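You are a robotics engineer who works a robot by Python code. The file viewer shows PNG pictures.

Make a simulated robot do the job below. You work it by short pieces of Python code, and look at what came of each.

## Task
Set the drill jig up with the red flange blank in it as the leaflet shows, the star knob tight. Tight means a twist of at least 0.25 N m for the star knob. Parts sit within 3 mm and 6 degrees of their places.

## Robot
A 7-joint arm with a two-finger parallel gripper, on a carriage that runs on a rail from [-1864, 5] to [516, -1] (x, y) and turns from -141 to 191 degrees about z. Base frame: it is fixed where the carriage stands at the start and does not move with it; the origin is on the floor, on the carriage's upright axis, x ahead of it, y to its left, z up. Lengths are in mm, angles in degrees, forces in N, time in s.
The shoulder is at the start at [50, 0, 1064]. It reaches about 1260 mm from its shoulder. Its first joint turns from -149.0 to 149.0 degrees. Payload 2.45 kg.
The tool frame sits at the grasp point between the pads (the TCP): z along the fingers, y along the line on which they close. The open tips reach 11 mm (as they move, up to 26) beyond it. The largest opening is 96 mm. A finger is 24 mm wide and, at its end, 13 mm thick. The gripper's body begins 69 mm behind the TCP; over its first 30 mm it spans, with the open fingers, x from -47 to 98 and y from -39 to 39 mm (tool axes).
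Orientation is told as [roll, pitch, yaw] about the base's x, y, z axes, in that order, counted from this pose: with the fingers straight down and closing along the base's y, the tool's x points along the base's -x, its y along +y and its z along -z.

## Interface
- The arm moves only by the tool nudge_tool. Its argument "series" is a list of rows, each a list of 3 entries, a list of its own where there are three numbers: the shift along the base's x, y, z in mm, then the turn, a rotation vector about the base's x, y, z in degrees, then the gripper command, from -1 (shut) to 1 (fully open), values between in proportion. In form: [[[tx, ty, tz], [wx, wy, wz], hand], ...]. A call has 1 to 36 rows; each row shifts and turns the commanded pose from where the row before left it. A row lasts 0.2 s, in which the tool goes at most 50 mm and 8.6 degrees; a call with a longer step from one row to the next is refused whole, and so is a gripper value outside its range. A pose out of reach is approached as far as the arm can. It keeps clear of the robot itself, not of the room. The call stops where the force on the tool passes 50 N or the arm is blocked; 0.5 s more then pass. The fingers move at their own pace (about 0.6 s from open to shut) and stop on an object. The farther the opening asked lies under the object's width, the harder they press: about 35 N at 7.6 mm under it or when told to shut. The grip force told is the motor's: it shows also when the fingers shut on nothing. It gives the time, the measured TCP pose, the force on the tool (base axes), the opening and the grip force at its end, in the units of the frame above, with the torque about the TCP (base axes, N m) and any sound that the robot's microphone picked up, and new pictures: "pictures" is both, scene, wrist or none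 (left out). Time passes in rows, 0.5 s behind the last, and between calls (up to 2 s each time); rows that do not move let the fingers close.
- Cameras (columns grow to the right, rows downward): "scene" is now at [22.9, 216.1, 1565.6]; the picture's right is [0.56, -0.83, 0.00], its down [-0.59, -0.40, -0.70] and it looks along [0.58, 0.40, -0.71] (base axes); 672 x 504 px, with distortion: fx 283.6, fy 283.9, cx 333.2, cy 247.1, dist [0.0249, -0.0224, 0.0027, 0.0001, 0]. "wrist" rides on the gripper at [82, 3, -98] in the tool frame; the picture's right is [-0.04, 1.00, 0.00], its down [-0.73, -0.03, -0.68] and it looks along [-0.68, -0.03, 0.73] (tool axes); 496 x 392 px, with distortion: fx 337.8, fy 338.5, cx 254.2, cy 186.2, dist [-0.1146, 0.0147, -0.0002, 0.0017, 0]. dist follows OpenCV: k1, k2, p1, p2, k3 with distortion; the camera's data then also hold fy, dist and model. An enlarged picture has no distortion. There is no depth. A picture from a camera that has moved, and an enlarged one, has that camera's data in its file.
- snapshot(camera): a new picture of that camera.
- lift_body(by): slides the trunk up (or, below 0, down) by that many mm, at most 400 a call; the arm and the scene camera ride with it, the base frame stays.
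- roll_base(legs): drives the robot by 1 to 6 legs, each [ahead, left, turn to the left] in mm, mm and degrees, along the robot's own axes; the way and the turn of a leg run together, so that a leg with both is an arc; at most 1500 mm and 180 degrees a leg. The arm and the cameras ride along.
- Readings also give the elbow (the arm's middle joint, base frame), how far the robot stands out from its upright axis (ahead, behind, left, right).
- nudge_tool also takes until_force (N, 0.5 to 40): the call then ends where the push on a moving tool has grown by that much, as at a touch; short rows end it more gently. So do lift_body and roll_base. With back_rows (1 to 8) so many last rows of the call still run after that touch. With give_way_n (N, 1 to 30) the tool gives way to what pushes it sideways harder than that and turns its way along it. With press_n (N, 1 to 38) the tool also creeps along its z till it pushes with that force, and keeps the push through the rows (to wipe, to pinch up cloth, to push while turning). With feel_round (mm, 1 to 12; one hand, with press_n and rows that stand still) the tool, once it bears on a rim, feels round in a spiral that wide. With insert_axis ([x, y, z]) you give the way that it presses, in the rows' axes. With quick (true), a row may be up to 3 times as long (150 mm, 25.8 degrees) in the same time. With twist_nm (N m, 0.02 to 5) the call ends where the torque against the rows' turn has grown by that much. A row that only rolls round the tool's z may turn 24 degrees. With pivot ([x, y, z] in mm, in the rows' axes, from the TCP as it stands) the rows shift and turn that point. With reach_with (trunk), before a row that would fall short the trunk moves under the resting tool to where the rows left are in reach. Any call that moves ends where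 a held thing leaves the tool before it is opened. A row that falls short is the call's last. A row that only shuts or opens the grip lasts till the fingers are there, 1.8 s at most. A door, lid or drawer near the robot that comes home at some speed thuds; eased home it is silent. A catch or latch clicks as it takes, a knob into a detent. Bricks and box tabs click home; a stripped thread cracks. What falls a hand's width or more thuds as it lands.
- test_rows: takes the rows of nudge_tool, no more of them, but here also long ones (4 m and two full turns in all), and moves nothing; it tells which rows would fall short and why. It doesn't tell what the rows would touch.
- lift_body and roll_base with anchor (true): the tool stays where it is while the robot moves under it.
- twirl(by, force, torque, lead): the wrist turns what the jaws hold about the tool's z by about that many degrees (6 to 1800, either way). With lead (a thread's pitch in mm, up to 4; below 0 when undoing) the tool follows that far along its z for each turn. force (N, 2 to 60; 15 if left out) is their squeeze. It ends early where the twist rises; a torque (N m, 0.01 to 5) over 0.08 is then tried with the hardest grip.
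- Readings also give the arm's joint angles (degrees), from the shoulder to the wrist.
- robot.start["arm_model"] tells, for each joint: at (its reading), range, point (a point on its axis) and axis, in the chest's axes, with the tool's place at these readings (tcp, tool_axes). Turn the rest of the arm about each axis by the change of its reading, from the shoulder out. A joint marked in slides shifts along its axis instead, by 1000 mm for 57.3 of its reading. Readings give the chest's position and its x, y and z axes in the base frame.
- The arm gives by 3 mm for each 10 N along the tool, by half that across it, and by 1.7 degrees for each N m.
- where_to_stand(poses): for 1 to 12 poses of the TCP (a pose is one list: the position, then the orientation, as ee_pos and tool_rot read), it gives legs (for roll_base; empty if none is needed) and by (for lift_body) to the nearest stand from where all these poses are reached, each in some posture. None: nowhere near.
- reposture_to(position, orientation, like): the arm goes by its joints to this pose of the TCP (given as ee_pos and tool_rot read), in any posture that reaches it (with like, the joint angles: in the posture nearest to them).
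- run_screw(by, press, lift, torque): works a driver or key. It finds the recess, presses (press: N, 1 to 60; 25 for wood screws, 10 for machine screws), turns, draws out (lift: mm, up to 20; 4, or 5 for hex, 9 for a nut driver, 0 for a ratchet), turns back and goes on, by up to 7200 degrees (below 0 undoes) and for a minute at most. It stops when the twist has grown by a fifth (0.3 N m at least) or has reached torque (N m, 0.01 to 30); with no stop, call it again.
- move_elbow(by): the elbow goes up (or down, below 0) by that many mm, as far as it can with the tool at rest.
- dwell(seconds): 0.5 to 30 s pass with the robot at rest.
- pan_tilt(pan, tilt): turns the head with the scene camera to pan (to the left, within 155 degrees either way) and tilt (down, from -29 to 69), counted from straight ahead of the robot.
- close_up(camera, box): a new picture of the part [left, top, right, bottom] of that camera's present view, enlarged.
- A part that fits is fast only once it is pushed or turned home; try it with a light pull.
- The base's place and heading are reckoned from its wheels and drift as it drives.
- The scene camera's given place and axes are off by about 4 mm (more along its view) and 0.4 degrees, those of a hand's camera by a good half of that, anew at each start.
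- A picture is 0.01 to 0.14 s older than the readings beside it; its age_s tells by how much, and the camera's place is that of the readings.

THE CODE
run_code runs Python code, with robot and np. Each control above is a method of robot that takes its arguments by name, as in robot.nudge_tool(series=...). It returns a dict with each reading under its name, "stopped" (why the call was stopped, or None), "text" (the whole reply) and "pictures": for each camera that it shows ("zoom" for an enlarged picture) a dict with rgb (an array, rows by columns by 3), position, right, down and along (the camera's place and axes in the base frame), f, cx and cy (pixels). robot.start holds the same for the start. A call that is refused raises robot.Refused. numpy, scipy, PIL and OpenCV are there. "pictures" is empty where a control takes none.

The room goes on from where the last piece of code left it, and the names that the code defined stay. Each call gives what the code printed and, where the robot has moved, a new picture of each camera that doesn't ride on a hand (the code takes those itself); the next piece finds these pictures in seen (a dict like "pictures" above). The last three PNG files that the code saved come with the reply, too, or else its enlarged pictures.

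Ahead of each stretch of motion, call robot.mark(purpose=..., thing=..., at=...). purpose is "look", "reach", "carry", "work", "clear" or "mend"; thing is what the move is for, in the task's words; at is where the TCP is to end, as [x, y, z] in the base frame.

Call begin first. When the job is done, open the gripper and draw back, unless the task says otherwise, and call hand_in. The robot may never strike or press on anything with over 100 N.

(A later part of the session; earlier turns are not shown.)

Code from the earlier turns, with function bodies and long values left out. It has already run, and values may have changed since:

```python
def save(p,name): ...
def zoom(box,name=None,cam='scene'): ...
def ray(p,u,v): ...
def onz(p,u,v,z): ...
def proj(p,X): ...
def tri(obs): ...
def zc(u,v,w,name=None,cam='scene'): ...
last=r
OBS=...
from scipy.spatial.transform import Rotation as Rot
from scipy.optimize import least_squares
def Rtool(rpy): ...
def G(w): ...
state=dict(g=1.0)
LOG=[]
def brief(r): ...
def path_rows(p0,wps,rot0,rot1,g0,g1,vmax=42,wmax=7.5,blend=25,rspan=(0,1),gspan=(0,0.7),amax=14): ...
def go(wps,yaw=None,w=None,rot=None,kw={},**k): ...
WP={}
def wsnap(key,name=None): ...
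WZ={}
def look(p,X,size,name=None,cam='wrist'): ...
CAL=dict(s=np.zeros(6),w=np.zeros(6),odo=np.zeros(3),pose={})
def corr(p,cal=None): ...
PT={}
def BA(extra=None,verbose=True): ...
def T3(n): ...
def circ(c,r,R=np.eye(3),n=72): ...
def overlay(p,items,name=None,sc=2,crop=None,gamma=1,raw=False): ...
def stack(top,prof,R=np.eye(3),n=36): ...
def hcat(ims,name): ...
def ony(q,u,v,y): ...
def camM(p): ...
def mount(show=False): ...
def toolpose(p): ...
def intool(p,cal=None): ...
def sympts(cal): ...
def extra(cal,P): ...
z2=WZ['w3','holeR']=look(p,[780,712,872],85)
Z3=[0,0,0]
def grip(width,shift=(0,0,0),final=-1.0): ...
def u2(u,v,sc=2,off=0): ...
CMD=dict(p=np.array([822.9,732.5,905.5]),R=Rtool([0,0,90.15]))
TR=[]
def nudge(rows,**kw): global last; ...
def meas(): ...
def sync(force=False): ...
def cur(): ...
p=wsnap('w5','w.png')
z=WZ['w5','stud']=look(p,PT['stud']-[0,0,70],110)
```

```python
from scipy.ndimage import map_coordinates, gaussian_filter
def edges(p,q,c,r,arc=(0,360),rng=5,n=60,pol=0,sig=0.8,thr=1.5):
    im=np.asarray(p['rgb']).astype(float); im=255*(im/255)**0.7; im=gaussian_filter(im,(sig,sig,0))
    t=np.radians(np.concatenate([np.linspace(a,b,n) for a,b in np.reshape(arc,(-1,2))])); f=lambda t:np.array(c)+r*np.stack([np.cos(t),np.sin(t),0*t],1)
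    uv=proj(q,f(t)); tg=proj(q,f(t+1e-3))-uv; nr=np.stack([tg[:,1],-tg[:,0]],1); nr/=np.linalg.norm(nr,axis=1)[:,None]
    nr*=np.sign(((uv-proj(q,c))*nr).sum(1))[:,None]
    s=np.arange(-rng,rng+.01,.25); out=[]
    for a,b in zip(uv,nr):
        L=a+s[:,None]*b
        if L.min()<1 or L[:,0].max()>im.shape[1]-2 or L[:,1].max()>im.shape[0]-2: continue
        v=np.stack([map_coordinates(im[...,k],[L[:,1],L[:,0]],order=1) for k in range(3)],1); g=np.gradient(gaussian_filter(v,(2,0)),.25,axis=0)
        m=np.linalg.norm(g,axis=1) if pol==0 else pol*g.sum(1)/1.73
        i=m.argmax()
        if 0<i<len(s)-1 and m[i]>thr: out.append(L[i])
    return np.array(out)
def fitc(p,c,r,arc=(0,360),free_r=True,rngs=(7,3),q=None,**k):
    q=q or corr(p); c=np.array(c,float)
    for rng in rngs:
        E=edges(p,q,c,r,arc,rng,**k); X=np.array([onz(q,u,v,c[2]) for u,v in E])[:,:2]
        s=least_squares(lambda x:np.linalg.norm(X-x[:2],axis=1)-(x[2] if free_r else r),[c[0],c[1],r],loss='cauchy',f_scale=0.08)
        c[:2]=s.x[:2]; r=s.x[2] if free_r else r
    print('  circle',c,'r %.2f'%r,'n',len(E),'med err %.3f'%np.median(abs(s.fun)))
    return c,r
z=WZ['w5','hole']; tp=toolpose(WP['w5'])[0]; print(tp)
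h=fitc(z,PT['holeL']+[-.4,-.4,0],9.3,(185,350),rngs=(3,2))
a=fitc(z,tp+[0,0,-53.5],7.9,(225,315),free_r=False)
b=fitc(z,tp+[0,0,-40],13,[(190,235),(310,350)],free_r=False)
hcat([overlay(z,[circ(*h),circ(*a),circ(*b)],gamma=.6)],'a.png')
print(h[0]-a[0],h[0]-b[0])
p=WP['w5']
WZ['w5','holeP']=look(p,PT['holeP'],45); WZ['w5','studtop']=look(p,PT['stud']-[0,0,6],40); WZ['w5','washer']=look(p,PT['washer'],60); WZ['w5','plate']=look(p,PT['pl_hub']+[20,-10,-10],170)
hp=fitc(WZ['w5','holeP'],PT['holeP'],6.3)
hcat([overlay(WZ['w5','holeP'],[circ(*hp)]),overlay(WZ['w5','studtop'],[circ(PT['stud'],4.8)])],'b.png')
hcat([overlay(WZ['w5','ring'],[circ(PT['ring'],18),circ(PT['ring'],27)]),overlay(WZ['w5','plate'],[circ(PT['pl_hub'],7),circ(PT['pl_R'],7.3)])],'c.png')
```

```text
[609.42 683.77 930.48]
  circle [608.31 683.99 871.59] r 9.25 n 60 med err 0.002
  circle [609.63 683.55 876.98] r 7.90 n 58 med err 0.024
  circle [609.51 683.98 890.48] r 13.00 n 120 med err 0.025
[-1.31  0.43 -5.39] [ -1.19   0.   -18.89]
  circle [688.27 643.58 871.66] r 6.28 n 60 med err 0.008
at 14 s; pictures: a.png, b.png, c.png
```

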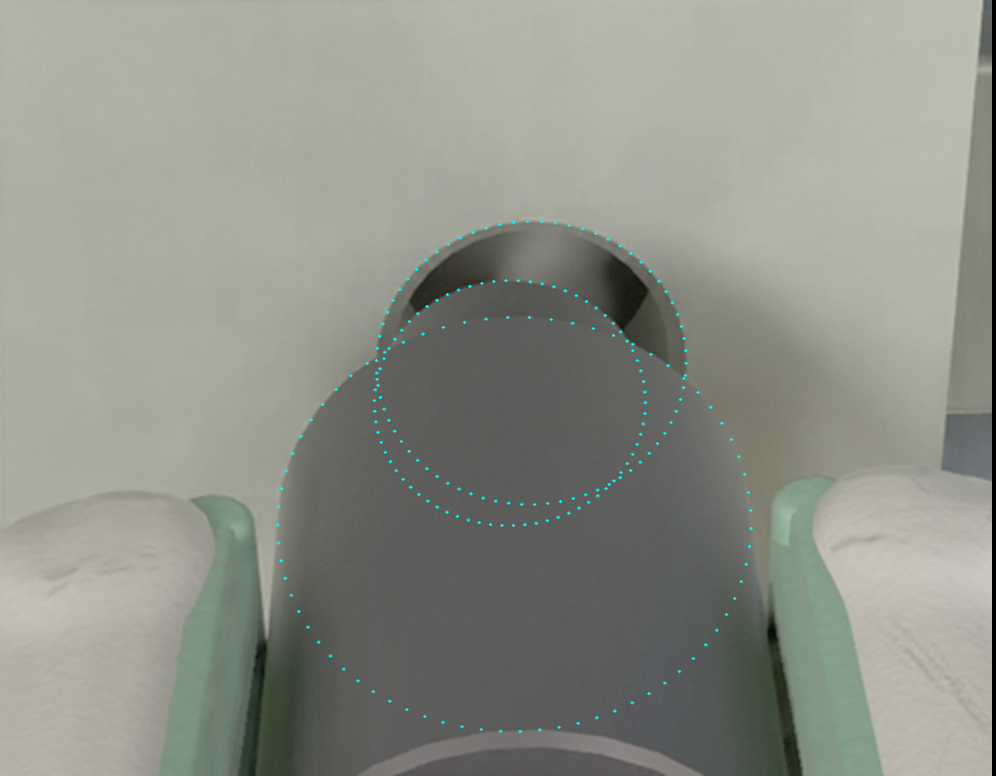

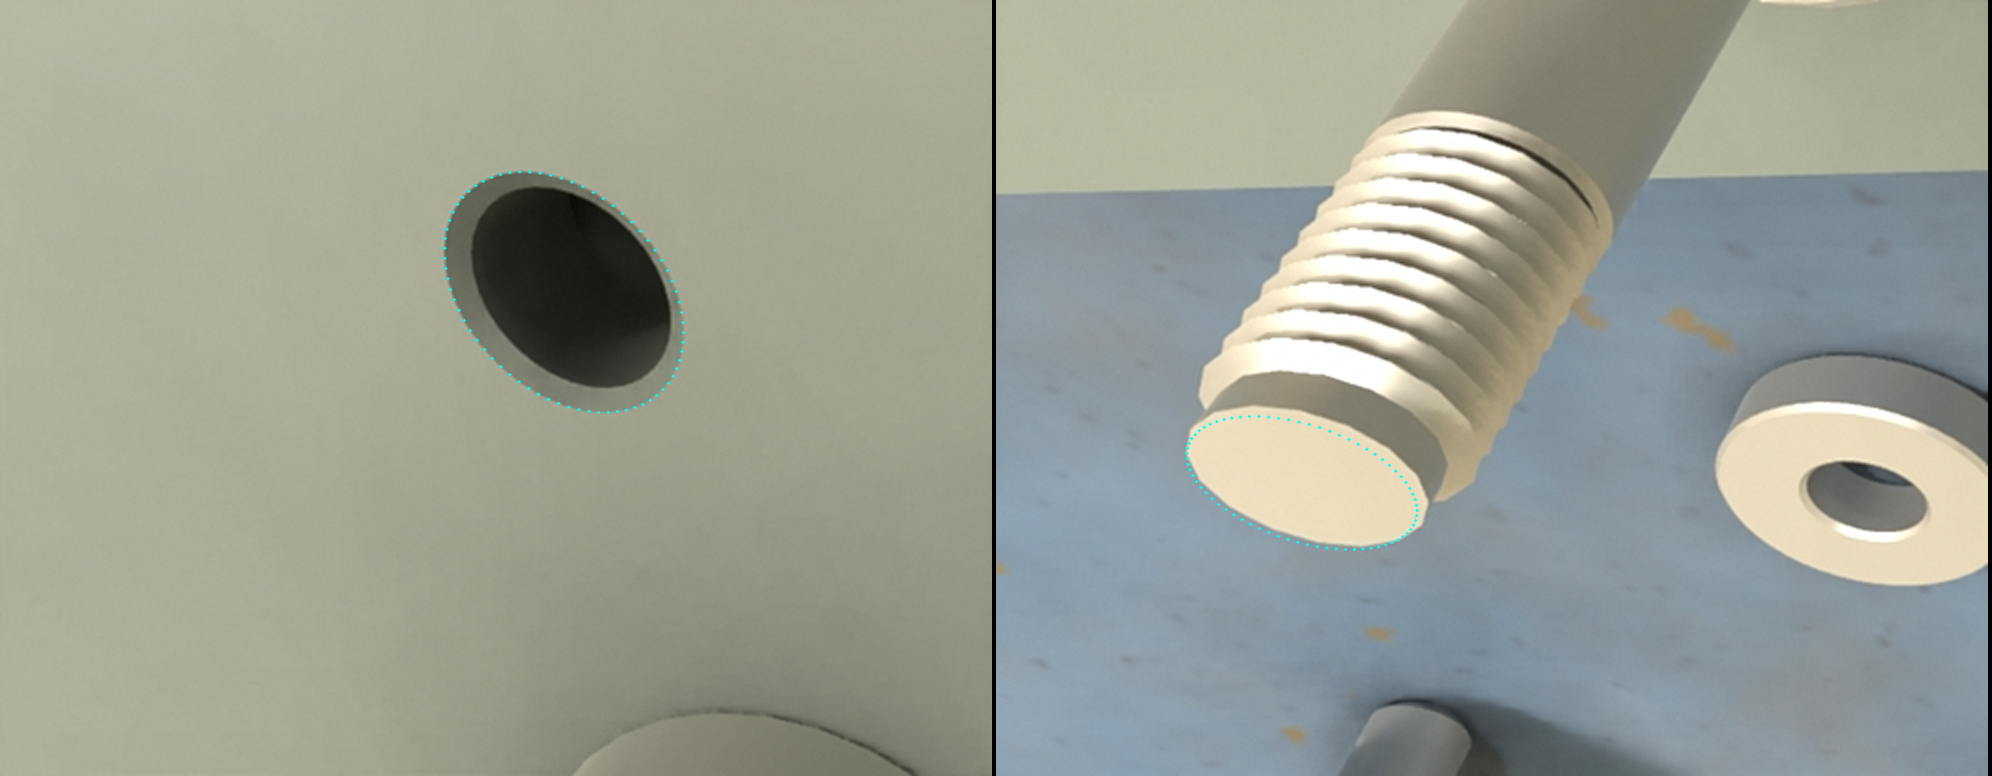

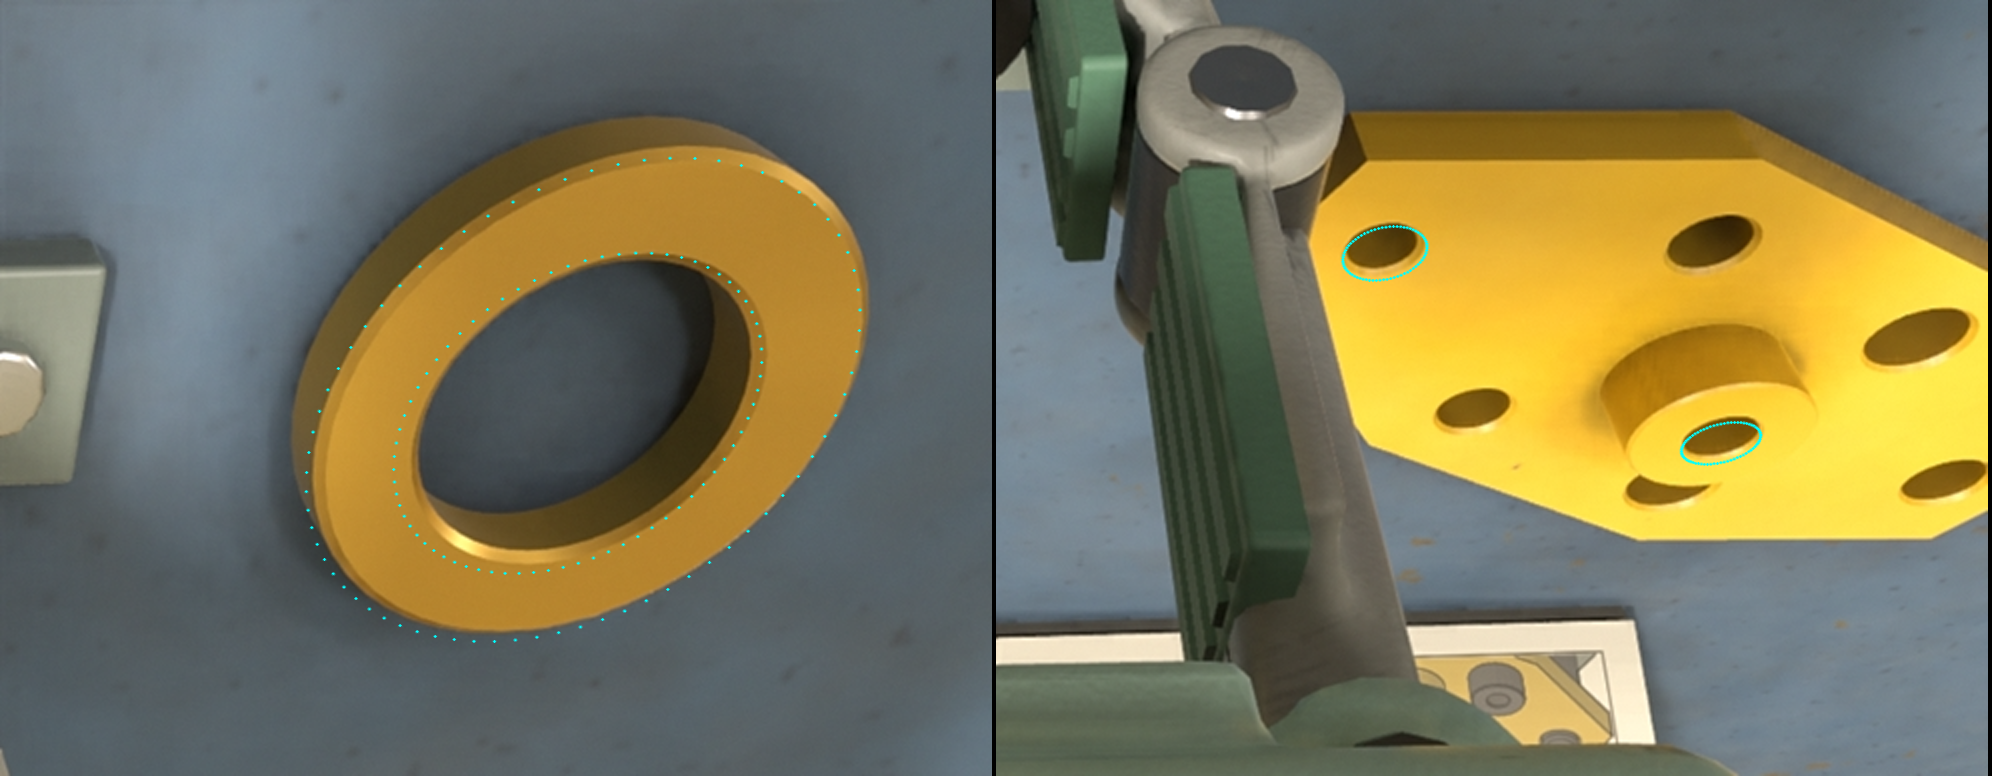

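```python
def addobs(n,p,c): 
    u,v=proj(corr(p),c); OBS.setdefault(n,[]).append((p,float(u),float(v)))
addobs('holeL',WZ['w5','hole'],h[0]); addobs('holeP',WZ['w5','holeP'],hp[0])
OBS['stud'].append((WZ['w5','studtop'],*u2(1308,476,off=996)))
c=fitc(WZ['w5','ring'],PT['ring']+[-.4,-.6,0],17.5,rngs=(3,2)); addobs('ring',WZ['w5','ring'],c[0])
OBS['pl_R'].append((WZ['w5','plate'],*u2(1385,249,off=996))); OBS['pl_hub'].append((WZ['w5','plate'],*u2(1722,438,off=996)))
def lower(dxy,depth,f=7,step=3.5,first=1.5):
    g=state['g']; rows=[[[float(dxy[0]),float(dxy[1]),-first],Z3,g]]; d=depth-first
    n=max(int(np.ceil((d-2)/step)),1); rows+=[[[0,0,-(d-2)/n],Z3,g]]*n+[[[0,0,-1.2],Z3,g]]*5
    return nudge(rows,until_force=f)
lower((-1.25,0.2),18)
p=wsnap('w6','w.png')
```

```text
circle [509.45 689.67 858.48] r 17.32 n 60 med err 0.041
{'t': 17.3, 'ee_pos': [607.8, 684.5, 912.5], 'tool_rot': [-0.1, 0.0, 90.2], 'contact_force': [0.8, 0.6, 0.1], 'moment': [0.01, 0.0, -0.03], 'opening': 25.8, 'finger_force': 34.3, 'stopped': "stopped in row 11: the force on the tool changed by as much as was asked; the commanded pose now lies on the row's line, as far along as the tool got"}
    joint angles: [-28.4, 95.7, 5.5, 5.5, 0.0, -95.6, -6.5] | joints allow a turn about the tool's z of: [170.0, -160.0] | stopped in row 11: the force on the tool changed by as much as was asked; the commanded pose now lies on the row's line, as far along as the tool got
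    meas [608.51 685.16 912.44] meas-cmd [0.96 0.56 2.44] [ 0.   -0.    0.27]
at 17 s; pictures: scene, w.png
```

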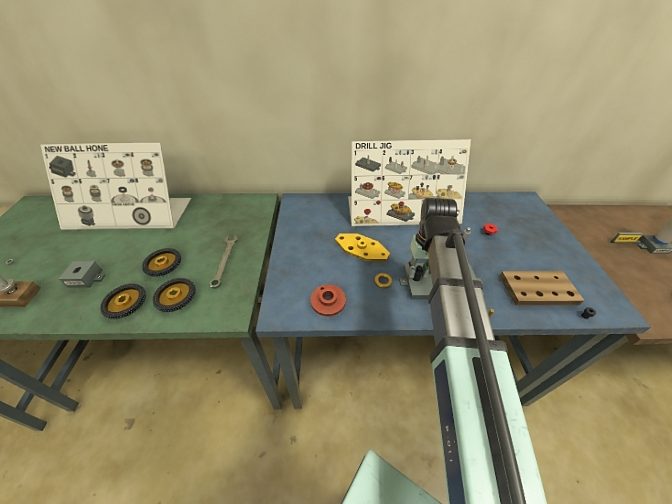

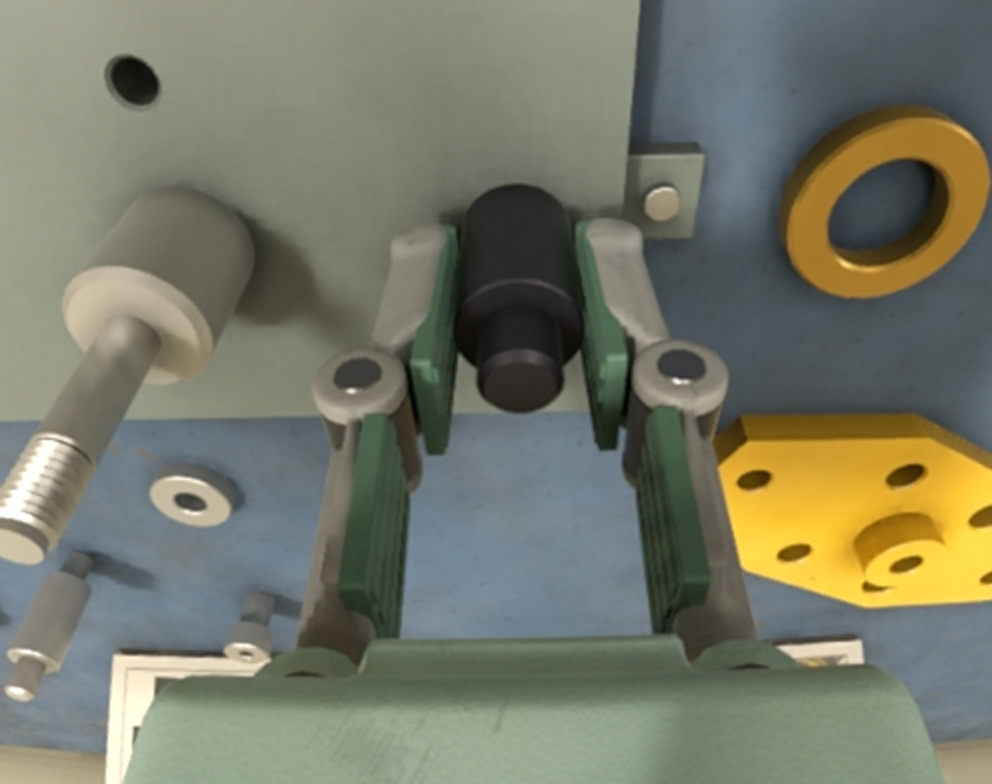

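```python
p=WP['w6']
z=look(p,PT['holeP'],45); addobs('holeP',z,fitc(z,PT['holeP'],6.25,rngs=(7,3))[0])
z=look(p,PT['stud'],40); c=fitc(z,PT['stud'],4.95,rngs=(9,3)); addobs('stud',z,c[0])
MT=mount(); BA(extra,False); print({k:PT[k] for k in('holeL','holeR','holeP','stud','spost','pin','ring')})
def release(w):
    return nudge([[Z3,Z3,G(w)]])
P=cur()[0]
robot.mark(purpose='clear',thing='black post',at=[float(P[0]),float(P[1]),985])
release(48)
sp=PT['spost']
robot.mark(purpose='reach',thing='silver post',at=[float(sp[0]),float(sp[1]),906])
go([[P[0],P[1],1005],[sp[0],sp[1],990],[sp[0],sp[1],906]],yaw=90,blend=[35,40])
p=wsnap('w7','w.png')
z=WZ['w7','spost']=look(p,sp-[0,0,28],85)
tp=toolpose(p)[0]
b=fitc(z,sp-[0,0,51.5],11,[(190,235),(310,350)]); a=fitc(z,sp-[0,0,15.5],11,[(185,355)])
print('offset',b[0]-tp,a[0]-tp)
hcat([overlay(z,[circ(*a),circ(*b)])],'a.png')
```

```text
circle [688.53 644.3  871.66] r 5.69 n 44 med err 0.080
  circle [688.92 685.11 958.6 ] r 5.01 n 40 med err 0.024
cost 53.15662097048729 dof 97
s [ 0.65 -0.09  1.18 -0.27  0.18  0.19] w [-1.76 -0.95 -3.11 -0.21  0.26 -0.08] +- [0.27 1.3  1.6  0.09 0.1  0.05] odo [-0.78  0.31 -0.03]
{'holeL': array([607.77, 684.41, 872.1 ]), 'holeR': array([767.69, 683.71, 872.07]), 'holeP': array([687.73, 644.06, 872.  ]), 'stud': array([687.8 , 684.14, 958.81]), 'spost': array([817.43, 861.84, 917.99]), 'pin': array([783.31, 558.38, 889.87]), 'ring': array([509.22, 689.7 , 859.58])}
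{'t': 17.8, 'ee_pos': [607.7, 684.5, 912.5], 'tool_rot': [-0.1, 0.0, 90.2], 'contact_force': [-0.1, 0.2, 0.4], 'moment': [0.0, 0.0, 0.01], 'opening': 47.8, 'finger_force': 0.2, 'stopped': None}
    mean force: [0.68, -0.15, -0.08] | joint angles: [-28.4, 95.7, 5.5, 5.5, 0.1, -95.6, -6.5] | joints allow a turn about the tool's z of: [170.0, -160.0]
    meas [608.03 685.15 912.44] meas-cmd [-0.48 -0.01 -0.  ] [-0.06 -0.02 -0.02]
{'t': 21.1, 'ee_pos': [815.6, 860.4, 905.0], 'tool_rot': [0.2, 0.1, 89.6], 'contact_force': [0.2, -0.5, 0.1], 'moment': [0.0, -0.01, 0.0], 'opening': 47.8, 'finger_force': 0.1, 'stopped': None}
    joint angles: [-15.9, 93.8, 11.8, 11.8, 0.2, -94.0, -18.6] | joints allow a turn about the tool's z of: [190.0, -150.0]
    meas [815.29 860.79 905.61] meas-cmd [-2.13 -1.05 -0.39] [-0.09  0.25 -0.29]
  circle [816.12 860.84 866.49] r 10.94 n 120 med err 0.012
  circle [816.11 861.35 902.49] r 11.00 n 60 med err 0.021
offset [  1.    -0.17 -39.44] [ 0.99  0.35 -3.44]
at 21 s; pictures: scene, w.png, a.png
```

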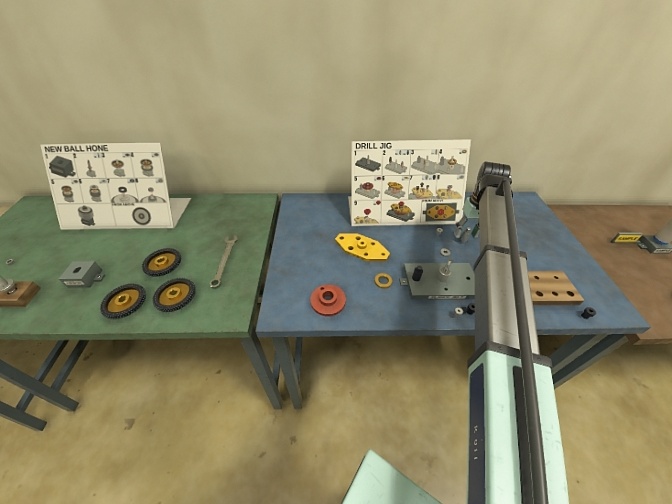

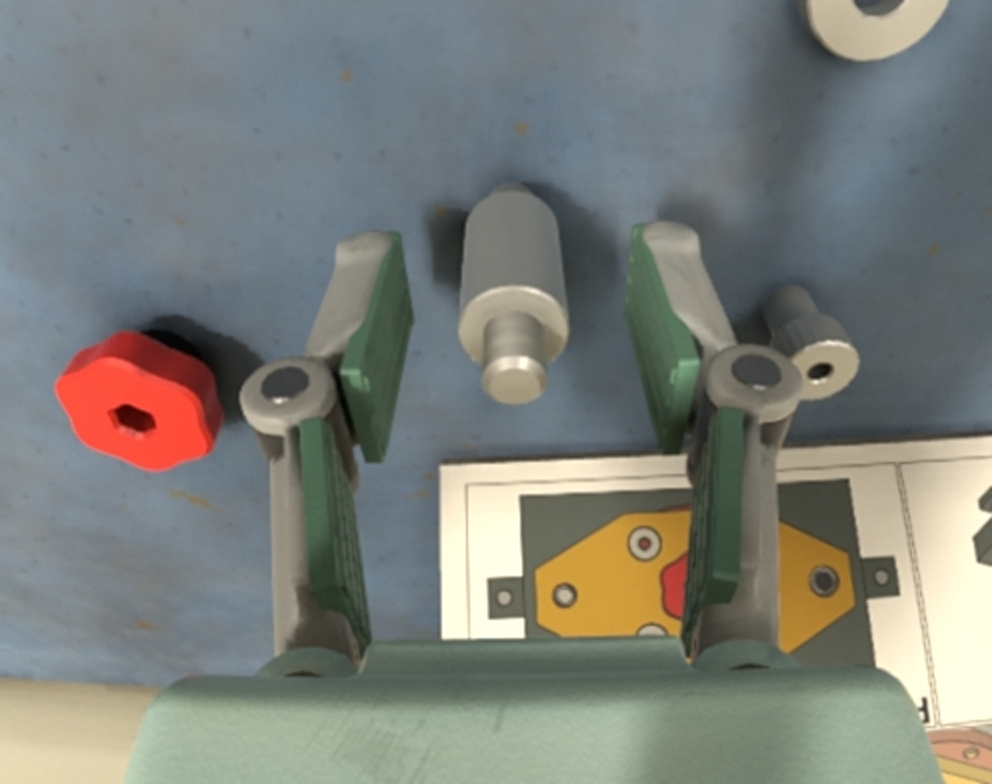

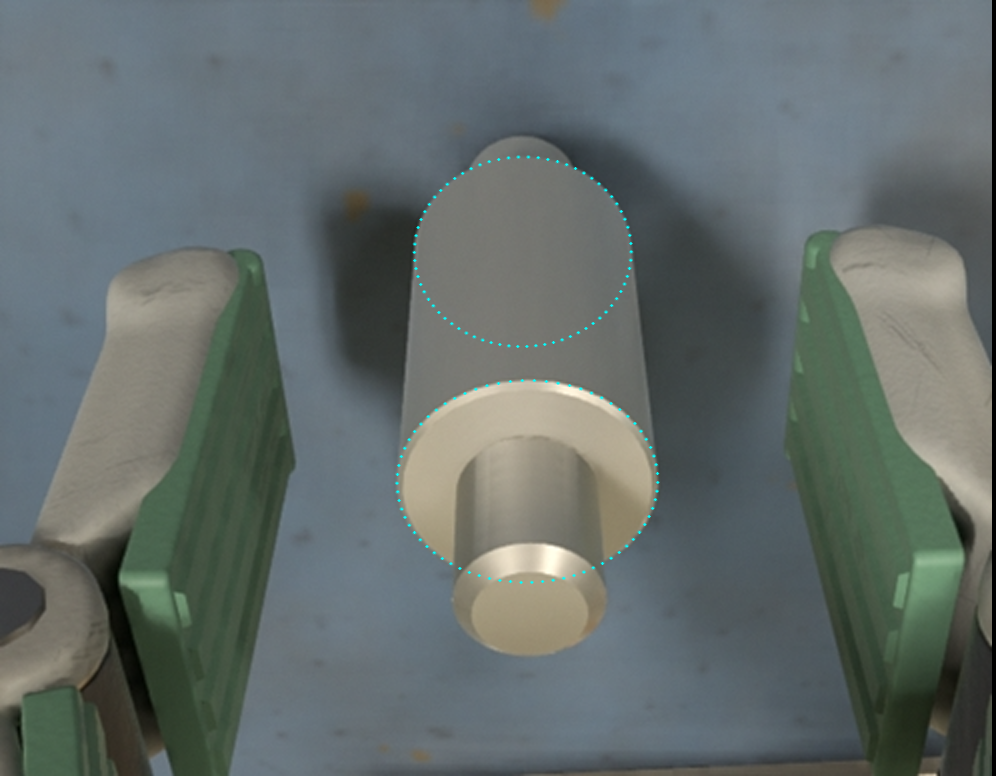

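```python
OBS['holeP'].pop()
addobs('spost',z,fitc(z,[816.1,861.2,918],4.6,rngs=(5,2))[0])
WZ['w7','knob']=look(p,PT['knob']-[0,0,8],85); WZ['w7','sb']=look(p,PT['sb_far']-[0,0,12],55)
def sync(force=False):
    a,R=meas(); d=a-CMD['p']; dr=Rot.from_matrix(R@CMD['R'].T).as_rotvec(degrees=True); TR.append((d,dr))
    print('    meas',a,'meas-cmd',d,dr)
    k=np.where(abs(d)>2.5,1,0.45)
    if force: k[2]=1
    CMD['p']=CMD['p']+k*d; CMD['R']=Rot.from_rotvec(dr*(1 if np.linalg.norm(dr)>1 else 0.3),degrees=True).as_matrix()@CMD['R']
CMD['p']=CMD['p']+[-1.3,-0.7,-0.2]
grip(22,(0.9,0,0))
P=cur()[0]; H=PT['holeR']
if abs(last['opening']-22)<2:
    robot.mark(purpose='carry',thing='silver post',at=[float(H[0]),float(H[1]),912.5])
    go([[P[0],P[1],960],[H[0],H[1],960],[H[0],H[1],931]],yaw=90,vmax=36,blend=[28,20])
    p=wsnap('w8','w.png'); tp=toolpose(p)[0]
    z=WZ['w8','hole']=look(p,H+[0,0,5],50)
    h=fitc(z,H,7.25,(195,345),rngs=(9,3),pol=1)
    a=fitc(z,tp+[0,0,-53],6,(230,310),free_r=False,rngs=(5,2))
    b=fitc(z,tp+[0,0,-39.6],11,[(190,235),(310,350)],free_r=False)
    hcat([overlay(z,[circ(*h),circ(*a),circ(*b)])],'a.png'); print(h[0]-a[0],h[0]-b[0],b[0]-tp)
hcat([overlay(WZ['w7','knob'],[PT['knob']]),overlay(WZ['w7','sb'],stack(PT['sb_far'],[(0,10),(12,10),(28,7)]))],'b.png')
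```

```text
circle [816.11 861.4  918.  ] r 4.52 n 60 med err 0.021
{'t': 23.3, 'ee_pos': [817.1, 861.2, 906.9], 'tool_rot': [0.2, 0.1, 89.6], 'contact_force': [-0.3, 0.1, -0.2], 'moment': [0.03, 0.04, 0.03], 'opening': 21.6, 'finger_force': 33.5, 'stopped': None}
    mean force: [-0.07, 0.07, 0.12] | joint angles: [-15.8, 93.8, 11.8, 11.8, 0.2, -94.0, -18.7] | joints allow a turn about the tool's z of: [190.0, -150.0]
    meas [817.8  860.74 906.6 ] meas-cmd [ 0.77 -0.4   0.8 ] [-0.16  0.18 -0.25]
{'t': 25.7, 'ee_pos': [767.8, 684.3, 930.3], 'tool_rot': [0.2, 0.1, 89.6], 'contact_force': [-0.1, -0.7, -1.9], 'moment': [-0.02, -0.03, -0.03], 'opening': 21.6, 'finger_force': 33.8, 'stopped': None}
    joint angles: [-14.9, 96.7, 6.6, 6.6, 0.2, -96.9, -19.6] | joints allow a turn about the tool's z of: [190.0, -150.0]
    meas [768.13 683.72 929.95] meas-cmd [ 0.43  0.01 -1.05] [-0.15  0.18 -0.27]
  circle [767.63 683.06 872.07] r 6.73 n 60 med err 0.037
  circle [768.23 683.32 876.75] r 6.00 n 60 med err 0.026
  circle [768.22 683.69 890.15] r 11.00 n 118 med err 0.024
[-0.61 -0.26 -4.68] [ -0.6   -0.63 -18.08] [ -0.08   0.28 -39.6 ]
at 26 s; pictures: scene, w.png, a.png, b.png
```

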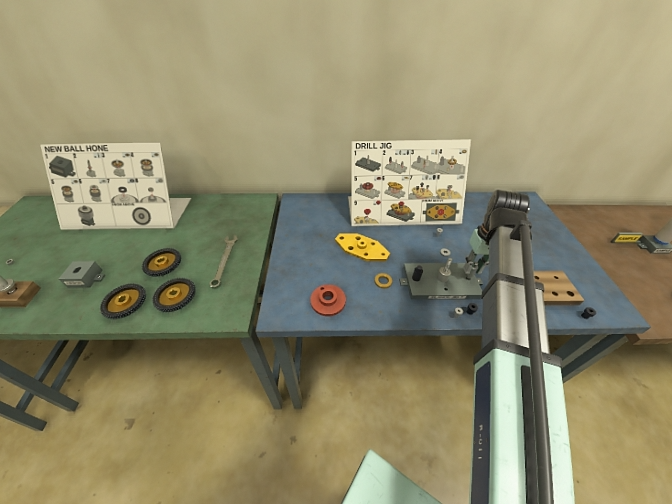

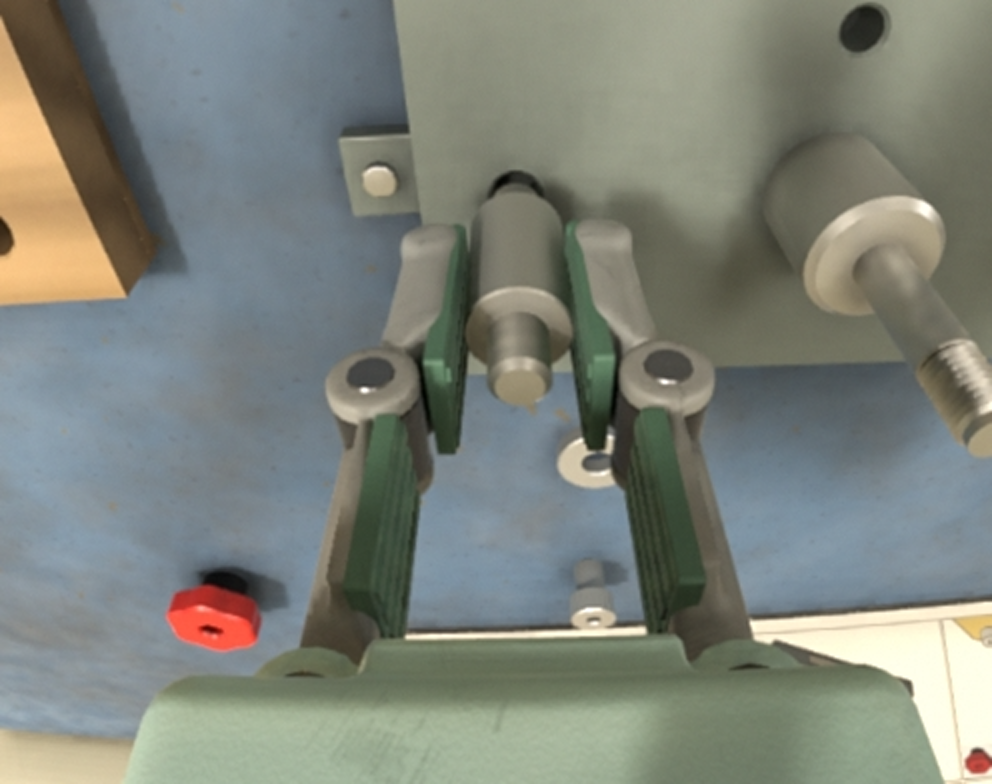

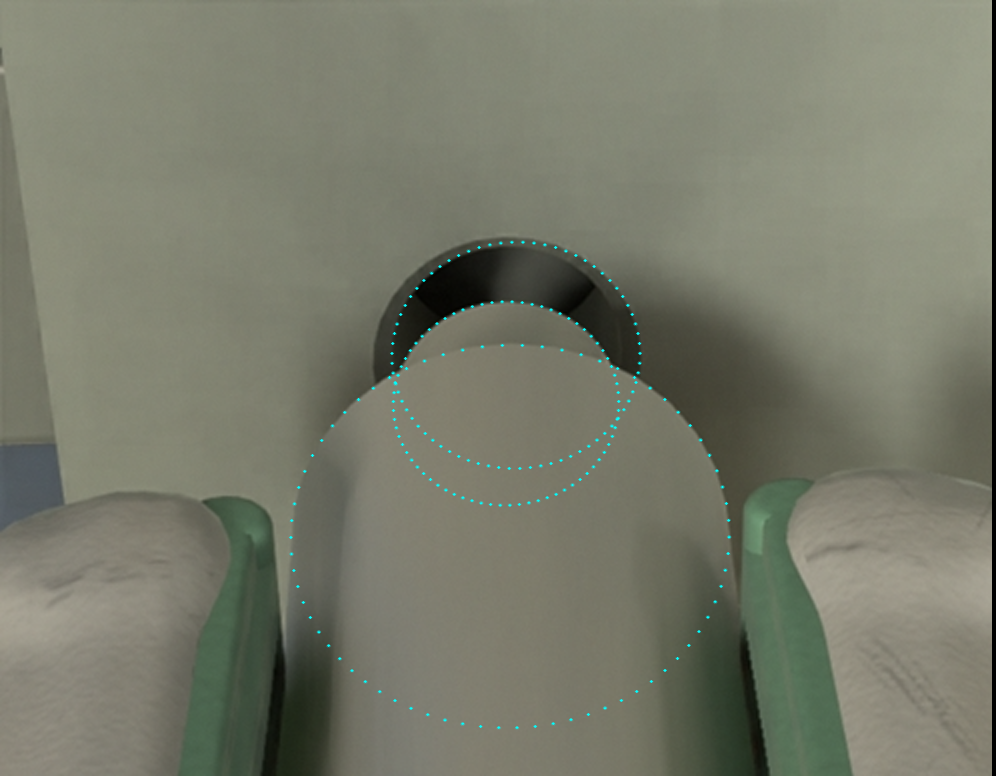

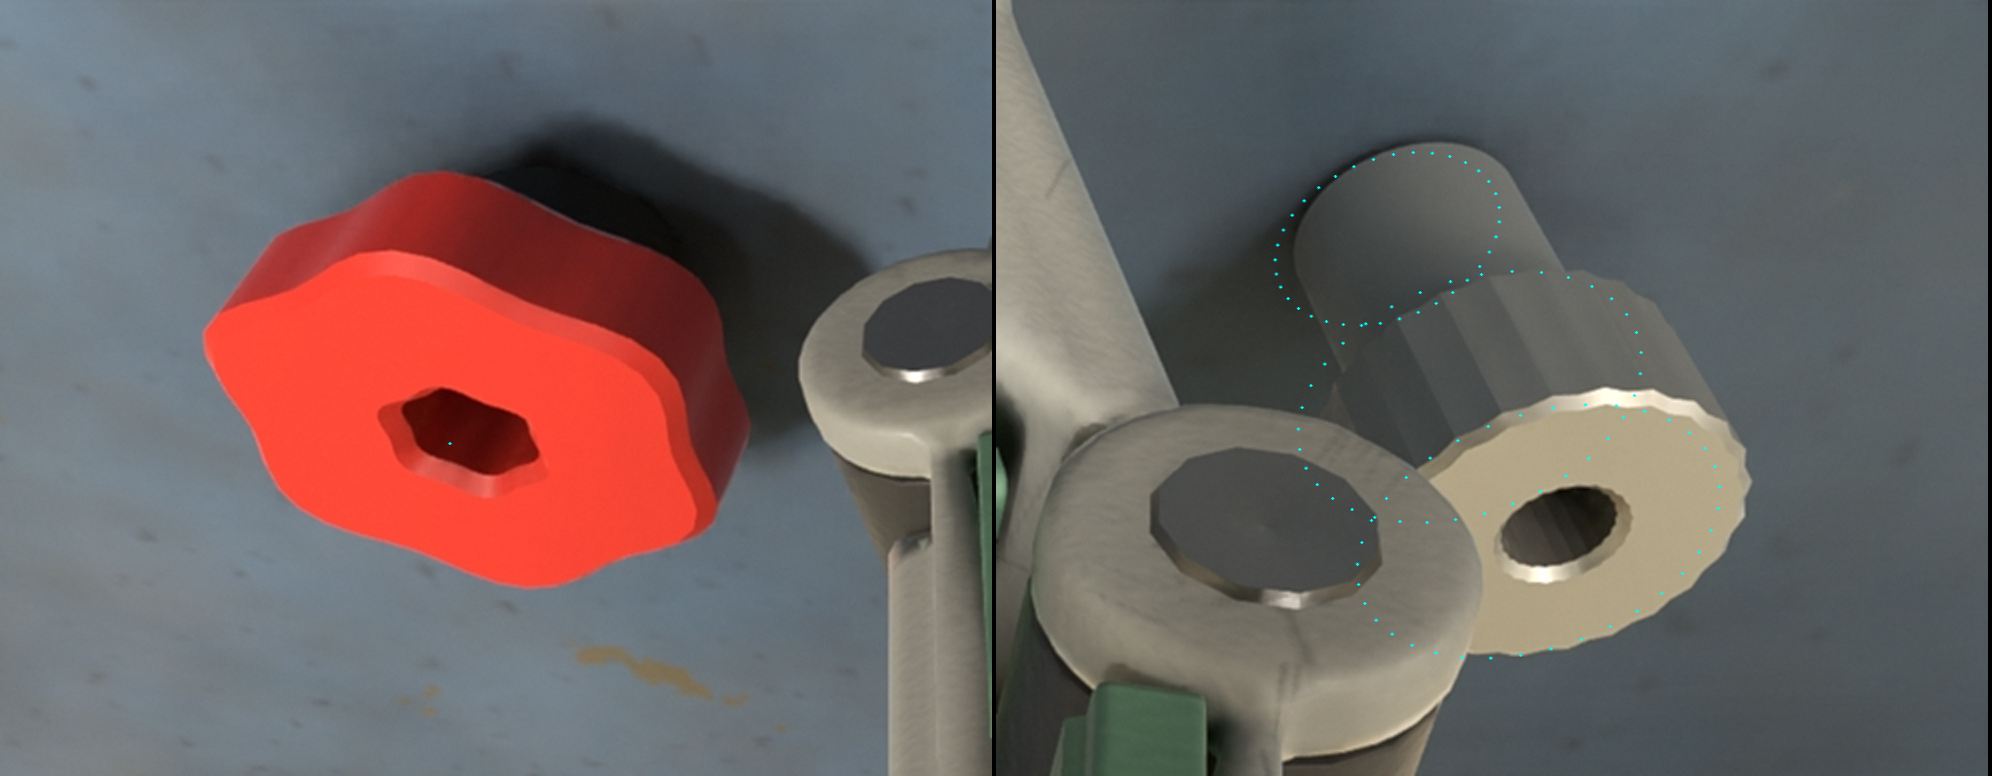

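```python
OBS['knob'].append((WZ['w7','knob'],*u2(463,441))); OBS['sb_far'].append((WZ['w7','sb'],*u2(1563,534,off=996)))
OBS['knob'][2]=(WZ['w1','knob'],246.5,208)
h=fitc(z,[768.15,683.3,872.07],7.25,(195,345),rngs=(2.5,2),pol=1); addobs('holeR',z,h[0])
d=h[0]-(a[0]+b[0])/2; print(d)
assert np.linalg.norm(d[:2])<1
lower(d[:2],17.5)
p=wsnap('w9','w.png')
```

```text
circle [768.12 683.31 872.07] r 7.25 n 60 med err 0.002
[ -0.11  -0.2  -11.38]
{'t': 28.4, 'ee_pos': [767.5, 683.0, 912.7], 'tool_rot': [0.2, 0.1, 89.6], 'contact_force': [-0.4, 0.5, -1.1], 'moment': [-0.01, -0.04, -0.03], 'opening': 21.6, 'finger_force': 33.7, 'stopped': "stopped in row 10: the force on the tool changed by as much as was asked; the commanded pose now lies on the row's line, as far along as the tool got"}
    joint angles: [-14.9, 95.4, 6.5, 6.5, 0.1, -95.6, -19.6] | joints allow a turn about the tool's z of: [190.0, -150.0] | stopped in row 10: the force on the tool changed by as much as was asked; the commanded pose now lies on the row's line, as far along as the tool got
    meas [767.59 683.4  912.92] meas-cmd [-0.19 -0.12  3.89] [-0.05  0.14 -0.16]
at 28 s; pictures: scene, w.png
```

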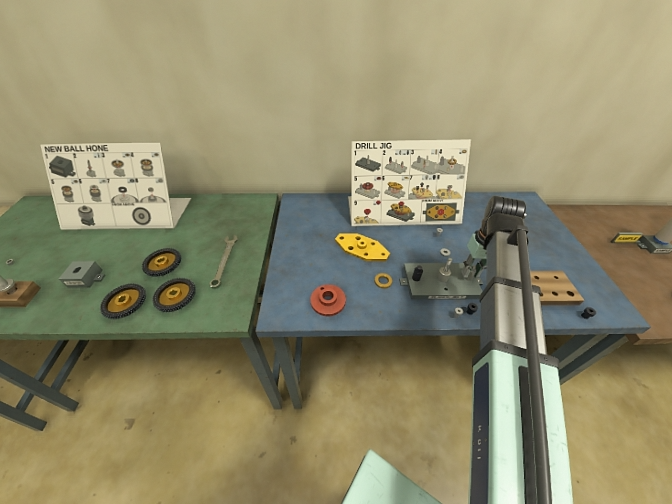

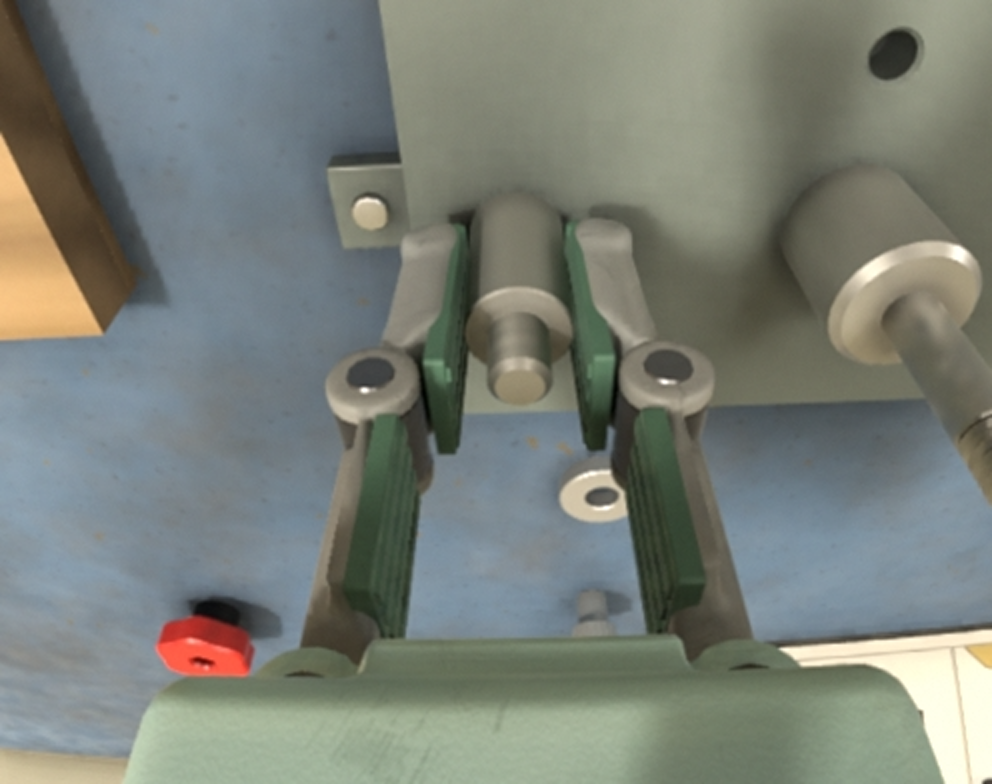

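```python
def BA(extra=None,verbose=True):
    names=list(OBS); keys=sorted({o[0]['key'] for v in OBS.values() for o in v if o[0]['key'][0]=='w'})
    x0=np.r_[CAL['s'],CAL['w'],CAL['odo'],np.zeros(6*len(keys)),np.concatenate([PT[n] if n in PT else T3(n)[0] for n in names])]
    def un(x):
        cal=dict(s=x[:6],w=x[6:12],odo=x[12:15],pose={k:x[15+6*i:21+6*i] for i,k in enumerate(keys)})
        return cal,dict(zip(names,x[15+6*len(keys):].reshape(-1,3)))
    def res(x):
        cal,P=un(x); r=[cal['s']/[3,3,5,.3,.3,.3],cal['w']/[1.7,1.7,3,.18,.18,.18],cal['odo']/[6,3,.4]]+[v/[.5,.45,.45,.04,.04,.04] for v in cal['pose'].values()]
        C={}
        for n in names:
            for p,u,v in OBS[n]:
                if id(p) not in C: C[id(p)]=corr(p,cal)
                r.append((proj(C[id(p)],P[n])-[u,v])/0.9)
        if extra: r.append(np.array(extra(cal,P)))
        return np.concatenate(r)
    s=least_squares(res,x0,max_nfev=8); cal,P=un(s.x); CAL.update(cal); PT.update(P)
    sd=np.sqrt(np.diag(np.linalg.inv(s.jac.T@s.jac))); cs,Ps=un(sd)
    print('cost',2*s.cost,'dof',len(s.fun)-len(x0)); print('s',cal['s'],'w',cal['w'],'+-',cs['w'],'odo',cal['odo'])
    if verbose:
        for n in names: print(n,P[n],'+-',Ps[n],[round(float(np.linalg.norm(proj(corr(p),P[n])-[u,v])),1) for p,u,v in OBS[n]])
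MT=mount(); BA(extra,True)
P=cur()[0]
robot.mark(purpose='clear',thing='silver post',at=[float(P[0]),float(P[1]),965])
release(36)
T=PT['pin']
robot.mark(purpose='reach',thing='brass pin',at=[float(T[0]),float(T[1]),902])
go([[P[0],P[1],985],[T[0],T[1],965],[T[0],T[1],902]],yaw=110,w=27,blend=[28,35],vmax=36,rspan=(0.2,0.8),gspan=(0.25,0.5))
p=wsnap('w10','w.png'); tp=toolpose(p)[0]
z=WZ['w10','pin']=look(p,T-[0,0,15],55)
a=fitc(z,T,4,rngs=(12,5,2))
print('offset',a[0]-tp)
hcat([overlay(z,[circ(*a)]+stack(a[0],[(1.5,5),(37,5)]))],'a.png')
```

```text
cost 46.639902815973095 dof 103
s [ 1.32 -0.21  1.62 -0.3   0.14  0.16] w [-1.84 -0.85 -2.95 -0.15  0.29 -0.11] +- [0.27 1.3  1.6  0.09 0.1  0.05] odo [-0.1   0.31 -0.01]
holeL [607.75 684.34 871.95] +- [0.36 0.83 2.01] [0.6, 0.6, 0.2]
holeR [767.55 683.63 871.93] +- [0.29 0.79 2.01] [0.1, 0.5, 0.7, 0.2]
holeP [687.76 644.07 871.87] +- [0.38 0.8  2.02] [1.0, 0.7, 0.3]
stud [687.66 684.05 958.76] +- [0.28 0.78 1.95] [1.1, 0.4, 0.2, 0.3, 0.2]
cFL [582.21 622.56 871.97] +- [0.57 0.91 2.02] [0.5, 0.5]
cFR [792.47 622.34 872.  ] +- [0.57 0.88 2.03] [0.7, 0.4]
cBL [582.95 746.53 871.9 ] +- [0.57 0.98 2.02] [0.6, 0.5]
cBR [792.83 745.79 871.98] +- [0.31 0.83 2.01] [0.8, 1.1, 0.7, 0.2]
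washer [738.81 809.33 857.71] +- [0.95 1.36 2.36] [0.5, 0.5]
bpost [822.31 732.35 917.27] +- [0.31 0.87 2.02] [1.0, 0.2, 1.0, 0.2]
spost [817.03 861.65 917.77] +- [0.34 0.94 2.03] [0.3, 1.2, 1.4, 0.3]
sb_far [738.16 897.19 879.91] +- [0.4  0.91 2.01] [0.2, 1.0, 1.3, 0.3]
knob [928.08 909.73 877.32] +- [0.7  1.2  2.16] [0.3, 0.2, 0.0, 0.2]
sb_near [697.75 564.69 879.82] +- [1.03 1.13 2.4 ] [0.1, 0.1]
bb_near [742.05 577.53 879.53] +- [1.12 1.17 2.43] [0.4, 0.3]
pin [783.35 558.56 889.66] +- [1.21 1.16 2.44] [0.3, 0.2]
ring [509.25 689.49 859.53] +- [0.54 0.88 2.03] [0.3, 0.9, 0.4]
pl_hub [454.18 838.34 875.51] +- [0.67 1.09 2.04] [0.5, 0.1, 0.5]
pl_L [385.24 878.27 862.34] +- [0.9  1.7  2.36] [0.0, 0.0]
pl_R [522.91 797.06 861.77] +- [0.55 1.05 2.07] [0.5, 0.2, 0.3]
bb2 [1062.71  560.64  880.08] +- [1.93 1.34 2.66] [0.1, 0.1]
fl_hub [335.96 620.28 878.39] +- [0.88 1.16 2.18] [0.4, 0.4]
fl_hole [318.69 656.91 862.06] +- [0.91 1.2  2.18] [0.5, 0.5]
{'t': 28.9, 'ee_pos': [767.5, 683.0, 912.7], 'tool_rot': [0.2, 0.1, 89.6], 'contact_force': [-0.6, -0.2, 0.0], 'moment': [-0.04, -0.02, 0.05], 'opening': 35.9, 'finger_force': 0.1, 'stopped': None}
    mean force: [0.06, -0.32, 0.18] | joint angles: [-14.9, 95.4, 6.5, 6.5, 0.1, -95.6, -19.6] | joints allow a turn about the tool's z of: [190.0, -150.0]
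    meas [767.59 683.38 912.87] meas-cmd [-0.1  -0.09 -0.05] [-0.03  0.09 -0.16]
{'t': 31.3, 'ee_pos': [785.3, 557.8, 901.7], 'tool_rot': [-0.1, 0.2, 109.9], 'contact_force': [-0.8, -0.1, -0.1], 'moment': [0.0, 0.05, 0.02], 'opening': 27.2, 'finger_force': 0.2, 'stopped': None}
    joint angles: [-9.2, 95.3, 3.4, 3.4, -0.2, -95.4, -45.5] | joints allow a turn about the tool's z of: [210.0, -120.0]
    meas [784.61 558.44 901.4 ] meas-cmd [ 1.27 -0.12 -0.6 ] [-0.13 -0.17 -0.13]
  circle [783.66 558.78 889.66] r 4.96 n 60 med err 0.006
offset [ -0.59  -0.   -11.58]
at 31 s; pictures: scene, w.png, a.png
```

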